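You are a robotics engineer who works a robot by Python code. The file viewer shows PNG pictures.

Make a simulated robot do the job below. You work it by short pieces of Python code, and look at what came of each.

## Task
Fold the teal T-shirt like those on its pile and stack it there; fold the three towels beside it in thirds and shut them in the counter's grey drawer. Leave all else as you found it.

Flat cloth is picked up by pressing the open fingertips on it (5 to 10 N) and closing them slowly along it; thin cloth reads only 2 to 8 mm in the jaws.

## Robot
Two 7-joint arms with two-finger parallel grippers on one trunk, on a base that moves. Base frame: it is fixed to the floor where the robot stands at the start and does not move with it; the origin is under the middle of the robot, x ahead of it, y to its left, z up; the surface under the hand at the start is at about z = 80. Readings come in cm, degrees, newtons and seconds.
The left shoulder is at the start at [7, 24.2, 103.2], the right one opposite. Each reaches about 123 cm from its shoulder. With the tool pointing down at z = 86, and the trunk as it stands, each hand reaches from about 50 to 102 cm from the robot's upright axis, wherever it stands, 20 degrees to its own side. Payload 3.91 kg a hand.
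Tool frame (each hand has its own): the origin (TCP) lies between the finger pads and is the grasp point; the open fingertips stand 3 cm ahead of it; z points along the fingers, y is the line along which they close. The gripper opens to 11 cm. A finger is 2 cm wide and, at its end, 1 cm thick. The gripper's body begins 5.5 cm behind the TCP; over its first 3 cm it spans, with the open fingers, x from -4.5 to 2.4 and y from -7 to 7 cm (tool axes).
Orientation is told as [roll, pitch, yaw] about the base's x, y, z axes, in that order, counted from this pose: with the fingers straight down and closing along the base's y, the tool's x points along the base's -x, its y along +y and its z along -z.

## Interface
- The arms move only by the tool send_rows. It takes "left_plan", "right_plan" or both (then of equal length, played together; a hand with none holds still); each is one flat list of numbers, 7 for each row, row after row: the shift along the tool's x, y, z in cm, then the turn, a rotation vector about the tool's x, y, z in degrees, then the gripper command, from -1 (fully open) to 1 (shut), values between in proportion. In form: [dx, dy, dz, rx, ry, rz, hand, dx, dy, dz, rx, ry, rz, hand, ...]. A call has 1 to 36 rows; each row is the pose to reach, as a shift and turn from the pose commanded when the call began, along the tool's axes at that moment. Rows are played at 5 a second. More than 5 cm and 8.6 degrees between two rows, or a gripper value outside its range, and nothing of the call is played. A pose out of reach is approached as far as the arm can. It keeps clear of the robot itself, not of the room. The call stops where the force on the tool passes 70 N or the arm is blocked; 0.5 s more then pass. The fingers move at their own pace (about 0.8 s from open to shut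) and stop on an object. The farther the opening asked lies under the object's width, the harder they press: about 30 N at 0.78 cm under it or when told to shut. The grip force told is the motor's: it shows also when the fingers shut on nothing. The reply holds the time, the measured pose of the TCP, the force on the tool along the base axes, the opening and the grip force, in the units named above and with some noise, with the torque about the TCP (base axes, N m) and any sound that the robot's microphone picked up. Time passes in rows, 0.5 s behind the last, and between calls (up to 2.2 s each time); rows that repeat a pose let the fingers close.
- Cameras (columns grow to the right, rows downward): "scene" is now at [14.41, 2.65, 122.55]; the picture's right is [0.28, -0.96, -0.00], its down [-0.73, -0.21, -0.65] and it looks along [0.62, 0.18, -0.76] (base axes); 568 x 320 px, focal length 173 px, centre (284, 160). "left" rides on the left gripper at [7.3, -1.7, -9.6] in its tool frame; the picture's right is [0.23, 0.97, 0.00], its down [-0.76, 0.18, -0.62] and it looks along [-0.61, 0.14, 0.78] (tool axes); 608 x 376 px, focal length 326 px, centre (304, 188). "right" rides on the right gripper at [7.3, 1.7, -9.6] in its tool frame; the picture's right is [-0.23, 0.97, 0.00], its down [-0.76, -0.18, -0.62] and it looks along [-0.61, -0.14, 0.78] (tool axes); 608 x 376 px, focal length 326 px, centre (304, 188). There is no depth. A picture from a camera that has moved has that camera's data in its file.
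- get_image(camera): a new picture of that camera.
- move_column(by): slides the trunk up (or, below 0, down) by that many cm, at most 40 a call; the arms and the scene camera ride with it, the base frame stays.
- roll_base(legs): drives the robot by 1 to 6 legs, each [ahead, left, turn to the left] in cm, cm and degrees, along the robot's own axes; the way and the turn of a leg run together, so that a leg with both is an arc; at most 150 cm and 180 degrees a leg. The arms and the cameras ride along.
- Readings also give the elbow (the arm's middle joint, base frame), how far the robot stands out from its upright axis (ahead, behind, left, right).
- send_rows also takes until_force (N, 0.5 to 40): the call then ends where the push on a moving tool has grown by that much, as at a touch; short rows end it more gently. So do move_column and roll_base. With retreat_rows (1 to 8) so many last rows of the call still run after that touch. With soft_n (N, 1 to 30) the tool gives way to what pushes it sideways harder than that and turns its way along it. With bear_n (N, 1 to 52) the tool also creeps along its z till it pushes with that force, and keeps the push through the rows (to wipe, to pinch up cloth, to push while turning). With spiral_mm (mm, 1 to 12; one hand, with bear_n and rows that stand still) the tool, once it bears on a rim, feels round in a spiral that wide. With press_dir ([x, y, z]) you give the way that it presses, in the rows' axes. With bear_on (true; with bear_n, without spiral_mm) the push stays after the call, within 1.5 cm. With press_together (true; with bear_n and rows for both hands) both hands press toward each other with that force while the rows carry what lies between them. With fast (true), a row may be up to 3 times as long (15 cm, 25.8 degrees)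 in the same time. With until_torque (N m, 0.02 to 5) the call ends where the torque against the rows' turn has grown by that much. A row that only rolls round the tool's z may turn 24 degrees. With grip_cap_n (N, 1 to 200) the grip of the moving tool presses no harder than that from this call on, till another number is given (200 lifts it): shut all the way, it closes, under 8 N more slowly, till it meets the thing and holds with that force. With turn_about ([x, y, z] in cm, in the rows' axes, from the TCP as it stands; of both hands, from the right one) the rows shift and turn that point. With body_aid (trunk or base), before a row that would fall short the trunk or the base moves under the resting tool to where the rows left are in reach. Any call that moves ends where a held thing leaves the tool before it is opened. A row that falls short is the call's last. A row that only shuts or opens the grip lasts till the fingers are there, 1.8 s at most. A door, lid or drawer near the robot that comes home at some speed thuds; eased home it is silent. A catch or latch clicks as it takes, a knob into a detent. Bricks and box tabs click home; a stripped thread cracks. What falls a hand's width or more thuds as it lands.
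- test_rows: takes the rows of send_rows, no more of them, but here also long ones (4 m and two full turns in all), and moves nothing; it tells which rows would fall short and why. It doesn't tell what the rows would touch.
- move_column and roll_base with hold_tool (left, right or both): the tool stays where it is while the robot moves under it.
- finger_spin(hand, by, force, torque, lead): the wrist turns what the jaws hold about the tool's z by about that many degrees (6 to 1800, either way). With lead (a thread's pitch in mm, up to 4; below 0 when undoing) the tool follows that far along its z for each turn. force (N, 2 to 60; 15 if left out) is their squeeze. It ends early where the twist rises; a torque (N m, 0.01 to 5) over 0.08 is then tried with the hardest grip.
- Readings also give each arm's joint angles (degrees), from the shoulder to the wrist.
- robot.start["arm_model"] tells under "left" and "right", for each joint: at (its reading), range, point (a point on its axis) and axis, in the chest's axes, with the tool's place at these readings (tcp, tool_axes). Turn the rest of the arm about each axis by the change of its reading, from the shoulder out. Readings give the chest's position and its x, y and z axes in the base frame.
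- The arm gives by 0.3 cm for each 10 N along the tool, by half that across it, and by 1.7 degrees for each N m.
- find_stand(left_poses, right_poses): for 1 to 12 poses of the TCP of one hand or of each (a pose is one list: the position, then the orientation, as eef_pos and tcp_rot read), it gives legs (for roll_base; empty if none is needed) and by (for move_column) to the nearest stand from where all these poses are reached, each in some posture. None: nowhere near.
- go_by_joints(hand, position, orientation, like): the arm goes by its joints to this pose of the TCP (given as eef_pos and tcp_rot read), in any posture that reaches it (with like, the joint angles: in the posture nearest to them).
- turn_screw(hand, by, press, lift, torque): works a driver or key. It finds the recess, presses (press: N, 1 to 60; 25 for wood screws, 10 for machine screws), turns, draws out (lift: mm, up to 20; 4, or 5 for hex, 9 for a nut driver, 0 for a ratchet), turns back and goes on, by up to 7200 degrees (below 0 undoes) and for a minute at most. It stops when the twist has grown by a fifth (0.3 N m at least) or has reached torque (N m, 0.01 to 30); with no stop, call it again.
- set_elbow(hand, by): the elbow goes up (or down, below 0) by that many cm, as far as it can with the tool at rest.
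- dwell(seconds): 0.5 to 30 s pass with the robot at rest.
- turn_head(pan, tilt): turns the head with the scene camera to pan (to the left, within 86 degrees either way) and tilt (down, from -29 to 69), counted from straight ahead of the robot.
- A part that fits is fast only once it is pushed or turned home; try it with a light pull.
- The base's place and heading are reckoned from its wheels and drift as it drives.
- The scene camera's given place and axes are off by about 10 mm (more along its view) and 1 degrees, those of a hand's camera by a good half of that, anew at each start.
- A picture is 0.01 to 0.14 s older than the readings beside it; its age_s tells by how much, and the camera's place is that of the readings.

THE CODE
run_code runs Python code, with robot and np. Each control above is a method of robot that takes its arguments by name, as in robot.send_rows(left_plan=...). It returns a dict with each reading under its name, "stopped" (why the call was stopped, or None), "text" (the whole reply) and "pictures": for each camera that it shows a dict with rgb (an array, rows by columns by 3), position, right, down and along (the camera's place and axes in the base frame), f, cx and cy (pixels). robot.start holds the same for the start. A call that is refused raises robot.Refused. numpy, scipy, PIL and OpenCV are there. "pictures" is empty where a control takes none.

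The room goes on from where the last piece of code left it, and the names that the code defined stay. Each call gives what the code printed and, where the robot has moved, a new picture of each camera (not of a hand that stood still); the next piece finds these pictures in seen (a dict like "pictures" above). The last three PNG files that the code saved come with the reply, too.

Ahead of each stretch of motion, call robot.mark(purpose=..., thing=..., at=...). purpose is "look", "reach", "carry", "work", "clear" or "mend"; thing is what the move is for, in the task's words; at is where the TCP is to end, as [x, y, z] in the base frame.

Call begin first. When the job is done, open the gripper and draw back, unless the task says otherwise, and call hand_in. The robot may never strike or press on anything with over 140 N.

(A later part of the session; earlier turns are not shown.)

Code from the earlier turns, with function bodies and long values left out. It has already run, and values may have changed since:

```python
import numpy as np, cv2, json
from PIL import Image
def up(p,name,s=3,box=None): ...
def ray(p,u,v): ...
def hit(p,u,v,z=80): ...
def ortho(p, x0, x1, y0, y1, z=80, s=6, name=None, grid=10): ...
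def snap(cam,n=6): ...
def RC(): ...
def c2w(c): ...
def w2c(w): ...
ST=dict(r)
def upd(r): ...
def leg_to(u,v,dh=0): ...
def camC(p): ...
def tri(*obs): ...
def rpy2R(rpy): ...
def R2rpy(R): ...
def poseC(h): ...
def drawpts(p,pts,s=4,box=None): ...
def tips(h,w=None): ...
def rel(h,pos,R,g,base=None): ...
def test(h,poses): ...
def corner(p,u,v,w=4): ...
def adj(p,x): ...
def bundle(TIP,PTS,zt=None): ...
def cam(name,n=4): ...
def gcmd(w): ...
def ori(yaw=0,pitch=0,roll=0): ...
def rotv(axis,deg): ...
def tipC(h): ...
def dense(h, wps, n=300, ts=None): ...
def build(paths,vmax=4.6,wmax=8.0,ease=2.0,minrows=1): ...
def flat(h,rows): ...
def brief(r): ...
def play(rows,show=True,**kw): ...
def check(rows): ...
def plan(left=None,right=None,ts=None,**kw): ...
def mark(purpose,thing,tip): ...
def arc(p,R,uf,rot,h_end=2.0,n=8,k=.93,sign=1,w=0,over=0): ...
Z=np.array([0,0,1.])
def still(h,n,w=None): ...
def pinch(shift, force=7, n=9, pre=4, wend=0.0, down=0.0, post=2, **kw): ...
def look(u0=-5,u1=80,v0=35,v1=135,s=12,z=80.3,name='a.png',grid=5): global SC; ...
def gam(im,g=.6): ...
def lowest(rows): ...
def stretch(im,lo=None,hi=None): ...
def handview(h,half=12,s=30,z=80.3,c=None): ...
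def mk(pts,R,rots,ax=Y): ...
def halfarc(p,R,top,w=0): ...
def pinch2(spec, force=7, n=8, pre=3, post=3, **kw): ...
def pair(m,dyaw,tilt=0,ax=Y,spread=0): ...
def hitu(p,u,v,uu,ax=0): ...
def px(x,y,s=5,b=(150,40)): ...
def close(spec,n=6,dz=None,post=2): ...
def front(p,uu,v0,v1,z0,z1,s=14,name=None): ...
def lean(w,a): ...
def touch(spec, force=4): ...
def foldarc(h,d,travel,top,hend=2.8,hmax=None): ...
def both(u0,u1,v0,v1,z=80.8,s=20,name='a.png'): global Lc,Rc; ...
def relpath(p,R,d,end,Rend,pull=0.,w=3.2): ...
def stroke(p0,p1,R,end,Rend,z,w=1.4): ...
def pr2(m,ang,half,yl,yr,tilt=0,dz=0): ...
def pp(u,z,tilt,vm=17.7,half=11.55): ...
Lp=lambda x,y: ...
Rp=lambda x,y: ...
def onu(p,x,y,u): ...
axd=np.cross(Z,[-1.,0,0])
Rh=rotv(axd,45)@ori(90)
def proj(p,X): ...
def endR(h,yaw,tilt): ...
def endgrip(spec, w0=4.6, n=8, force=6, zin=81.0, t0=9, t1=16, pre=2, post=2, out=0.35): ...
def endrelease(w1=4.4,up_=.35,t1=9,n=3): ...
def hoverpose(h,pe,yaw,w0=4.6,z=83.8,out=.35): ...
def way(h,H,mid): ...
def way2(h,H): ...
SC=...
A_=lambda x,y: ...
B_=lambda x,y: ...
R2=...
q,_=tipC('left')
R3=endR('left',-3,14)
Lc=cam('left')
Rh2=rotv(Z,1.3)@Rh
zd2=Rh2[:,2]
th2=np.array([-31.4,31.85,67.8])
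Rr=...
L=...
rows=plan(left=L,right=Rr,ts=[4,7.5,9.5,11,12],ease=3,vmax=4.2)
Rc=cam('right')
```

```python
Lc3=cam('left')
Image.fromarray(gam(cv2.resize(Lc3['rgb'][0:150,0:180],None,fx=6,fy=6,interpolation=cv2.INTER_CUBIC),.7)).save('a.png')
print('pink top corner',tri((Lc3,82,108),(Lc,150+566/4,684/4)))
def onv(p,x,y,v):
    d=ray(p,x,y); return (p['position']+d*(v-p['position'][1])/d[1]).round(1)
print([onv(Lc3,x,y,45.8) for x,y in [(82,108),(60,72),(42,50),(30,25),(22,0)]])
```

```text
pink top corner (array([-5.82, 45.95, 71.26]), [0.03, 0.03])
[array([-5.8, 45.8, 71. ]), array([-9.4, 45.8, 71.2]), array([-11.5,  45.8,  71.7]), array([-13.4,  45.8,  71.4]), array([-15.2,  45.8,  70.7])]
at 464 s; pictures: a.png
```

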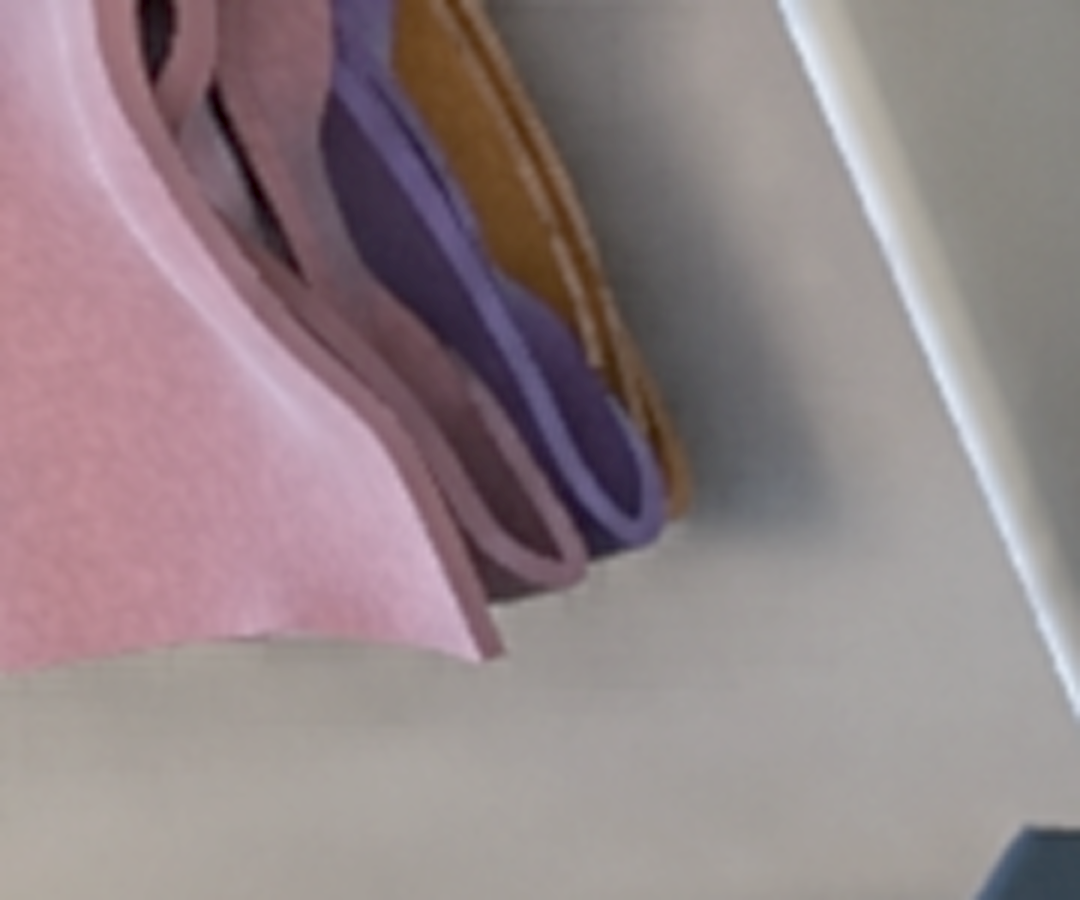

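```python
r=play({'right':[(th2-1.0*zd2,Rh2,3.2),(th2,Rh2,2.6),(th2,Rh2,1.2),(th2,Rh2,0),(th2,Rh2,0)]})
assert .7<ST['right_gripper_width']<1.6
p0,Ra=tipC('right'); dr=np.array([29.8,.75,0]); dr/=np.linalg.norm(dr)
s=np.cumsum([.3,.7,1.2,1.6]+[2.0]*10+[1.6,1.2,.8]); print(s[-1])
mark('work','grey drawer',p0+dr*29.8)
r=play({'right':[(p0+dr*x,Ra,0) for x in s]},soft_n=8)
p1,Ra=tipC('right'); left_=-1.63-p1[0]; print('left to go',left_)
r=play({'right':[(p1+dr*x,Ra,0) for x in np.arange(.35,left_+1.0,.35)]},until_force=12)
print(r['text'][-500:])
```

```text
t=465.1 stopped=None
 left tip [-9.91 67.92 88.91] rpy [ -0.   0. -20.] F [-0.2  0.1 -0.1] w 6.00 gf 0 q [ 57  56 -88 128  60 -81  54]
 right tip [-31.42  31.83  67.77] rpy [-45.   0.  91.] F [-2.2 -1.2  0.8] w 1.18 gf 30 q [  19   48 -103  123  -36  -81   15]
 right joints allow a turn about the tool's z of: [250.0, -210.0]
27.400000000000002
t=468.9 stopped=None
 left tip [-9.88 67.91 88.9 ] rpy [ -0.   0. -20.] F [ 0.  -0.1 -0.2] w 6.00 gf 0 q [ 57  57 -88 128  60 -81  54]
 right tip [-3.97 32.51 67.75] rpy [-45.   0.  92.] F [-2.1 -4.8  2. ] w 1.18 gf 30 q [ 33  44 -90 110 -14 -66   4]
 right joints allow a turn about the tool's z of: [250.0, -220.0]
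left to go 2.3449389327500763
t=471.4 stopped=stopped in row 9 (right hand): the force on the tool changed by as much as was asked; the commanded pose now lies on the row's line, as far along as the tool got
 left tip [-9.86 67.95 88.9 ] rpy [ -1.   0. -20.] F [-0.4 -0.1 -0.3] w 6.00 gf 0 q [ 57  57 -88 128  60 -81  54]
 right tip [-1.64 32.56 67.75] rpy [-45.   0.  91.] F [-2.1 -2.3  1.2] w 1.18 gf 30 q [ 34  43 -89 108 -12 -64   2]
 right joints allow a turn about the tool's z of: [240.0, -220.0] | heard: thud | stopped in row 9 (right hand): the force on the tool changed by as much as was asked; the commanded pose now lies on the row's line, as far along as the tool got
ow a turn about the tool's z of: [240.0, -220.0]
trunk travel left (down, up): [-82.9, 11.1]
robot x, y, heading: [4.33, 51.42, -15.4]
stands out: [62.0, 27.0, 75.0, 66.0]
chest position: [5.26, 51.42, 138.28]
chest axes: [[0.9634, -0.268, -0.0071], [0.268, 0.9634, -0.0005], [0.007, -0.0014, 1.0]]
head pan, tilt: [0.0, 56.1]
heard: thud
stopped in row 9 (right hand): the force on the tool changed by as much as was asked; the commanded pose now lies on the row's line, as far along as the tool got
at 471 s; pictures: scene, right
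```

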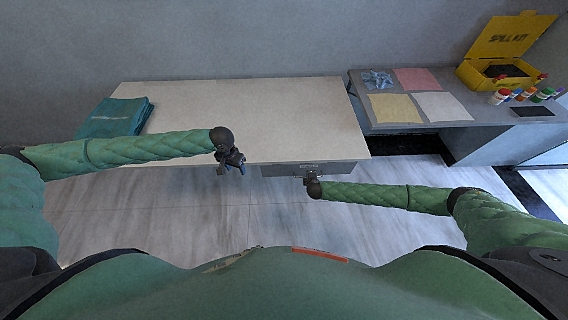

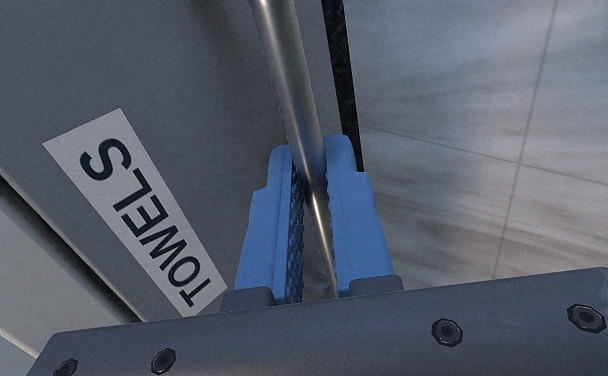

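```python
p0,Ra=tipC('right'); za=Ra[:,2]
rs=[(p0,Ra,2.4),(p0,Ra,3.3),(p0-1.2*za,Ra,3.4),(p0-3.2*za,Ra,3.6),(p0-6*za+[-.5,-.5,0],Ra,4.4),(p0-9*za+[-1.2,-2,0],Ra,5.4),(p0-12*za+[-1.5,-4.5,.3],Ra,6.4),(p0-14.5*za+[-1.5,-7,.6],Ra,7.2),(p0-16*za+[-1.5,-8.8,.8],Ra,7.8),(p0-16.5*za+[-1.5,-9.4,.9],Ra,8)]
assert check({'right':rs})
mark('clear','grey drawer',rs[-1][0])
r=play({'right':rs})
look(-10,80,-10,172,7,81,name='a.png',grid=10)
up(SC,'b.png',8,(60,85,170,160))
```

```text
10 rows: every row is in reach
t=474.2 stopped=None
 left tip [-9.88 67.87 88.91] rpy [ -0.   0. -20.] F [-0.3  0.1 -0.3] w 6.00 gf 0 q [ 57  56 -88 128  60 -81  54]
 right tip [-14.79  22.89  80.27] rpy [-45.  -0.  92.] F [ 0.  -0.1  0.4] w 8.08 gf 0 q [ 30  62 -90 132 -16 -69   4]
 right joints allow a turn about the tool's z of: [270.0, -210.0]
at 474 s; pictures: scene, right, a.png, b.png
```

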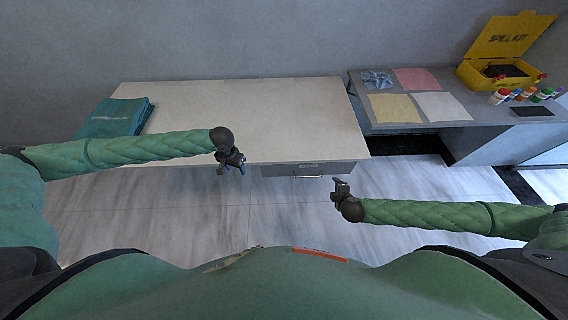

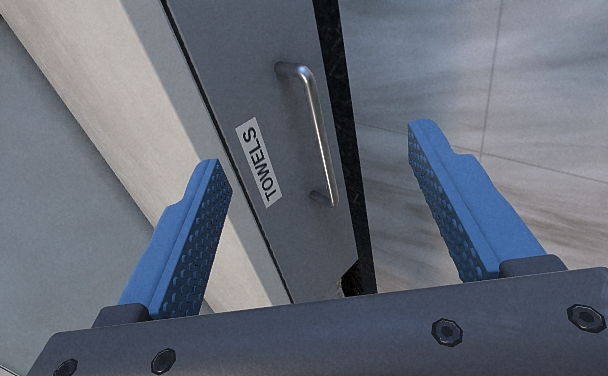

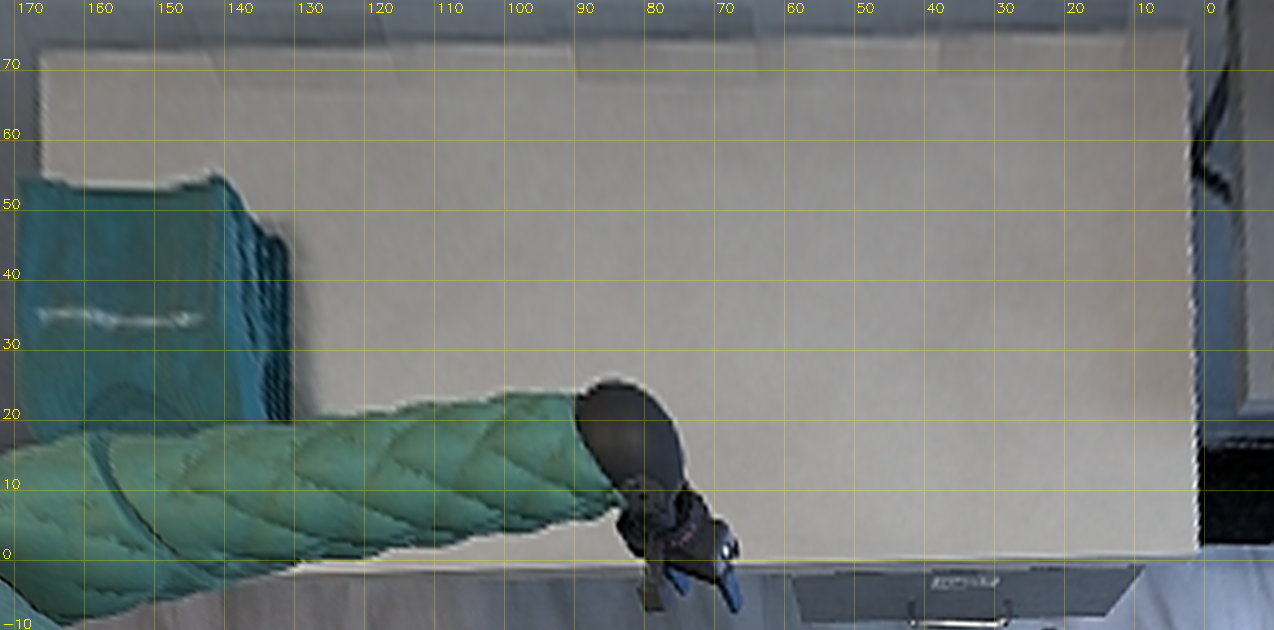

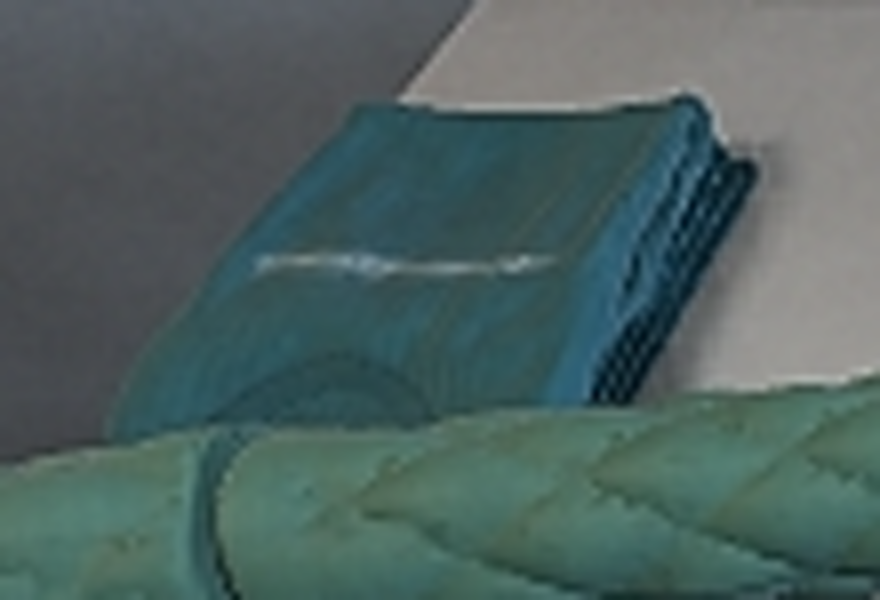

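```python
Rc=cam('right'); im=cv2.resize(np.ascontiguousarray(Rc['rgb'][30:240,200:400]),None,fx=4,fy=4,interpolation=cv2.INTER_CUBIC)
for P_ in ([1.3,28.19,75.44],[1.34,28.25,72.93],[1.47,25.11,68.85],[-2.6,33,68.9],[.86,41.35,69.2]):
    x,y=proj(Rc,P_)[0]; cv2.circle(im,(int((x-200)*4),int((y-30)*4)),5,(255,0,0),2)
Image.fromarray(im).save('a.png')
```

```text
at 474 s; pictures: a.png
```

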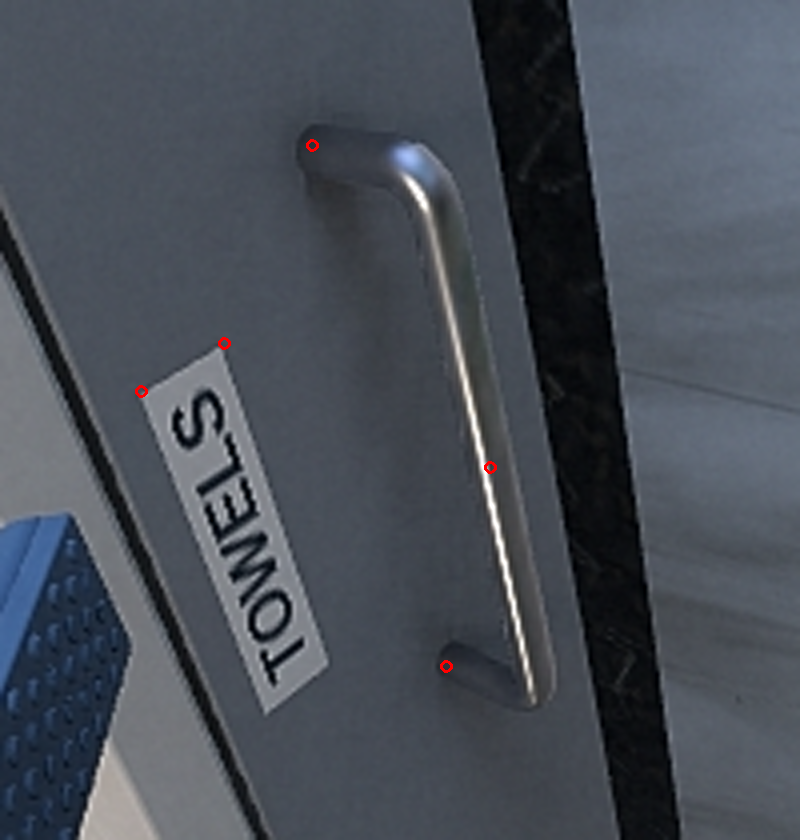

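Request:
hand_in()

```text
Handed in.
```

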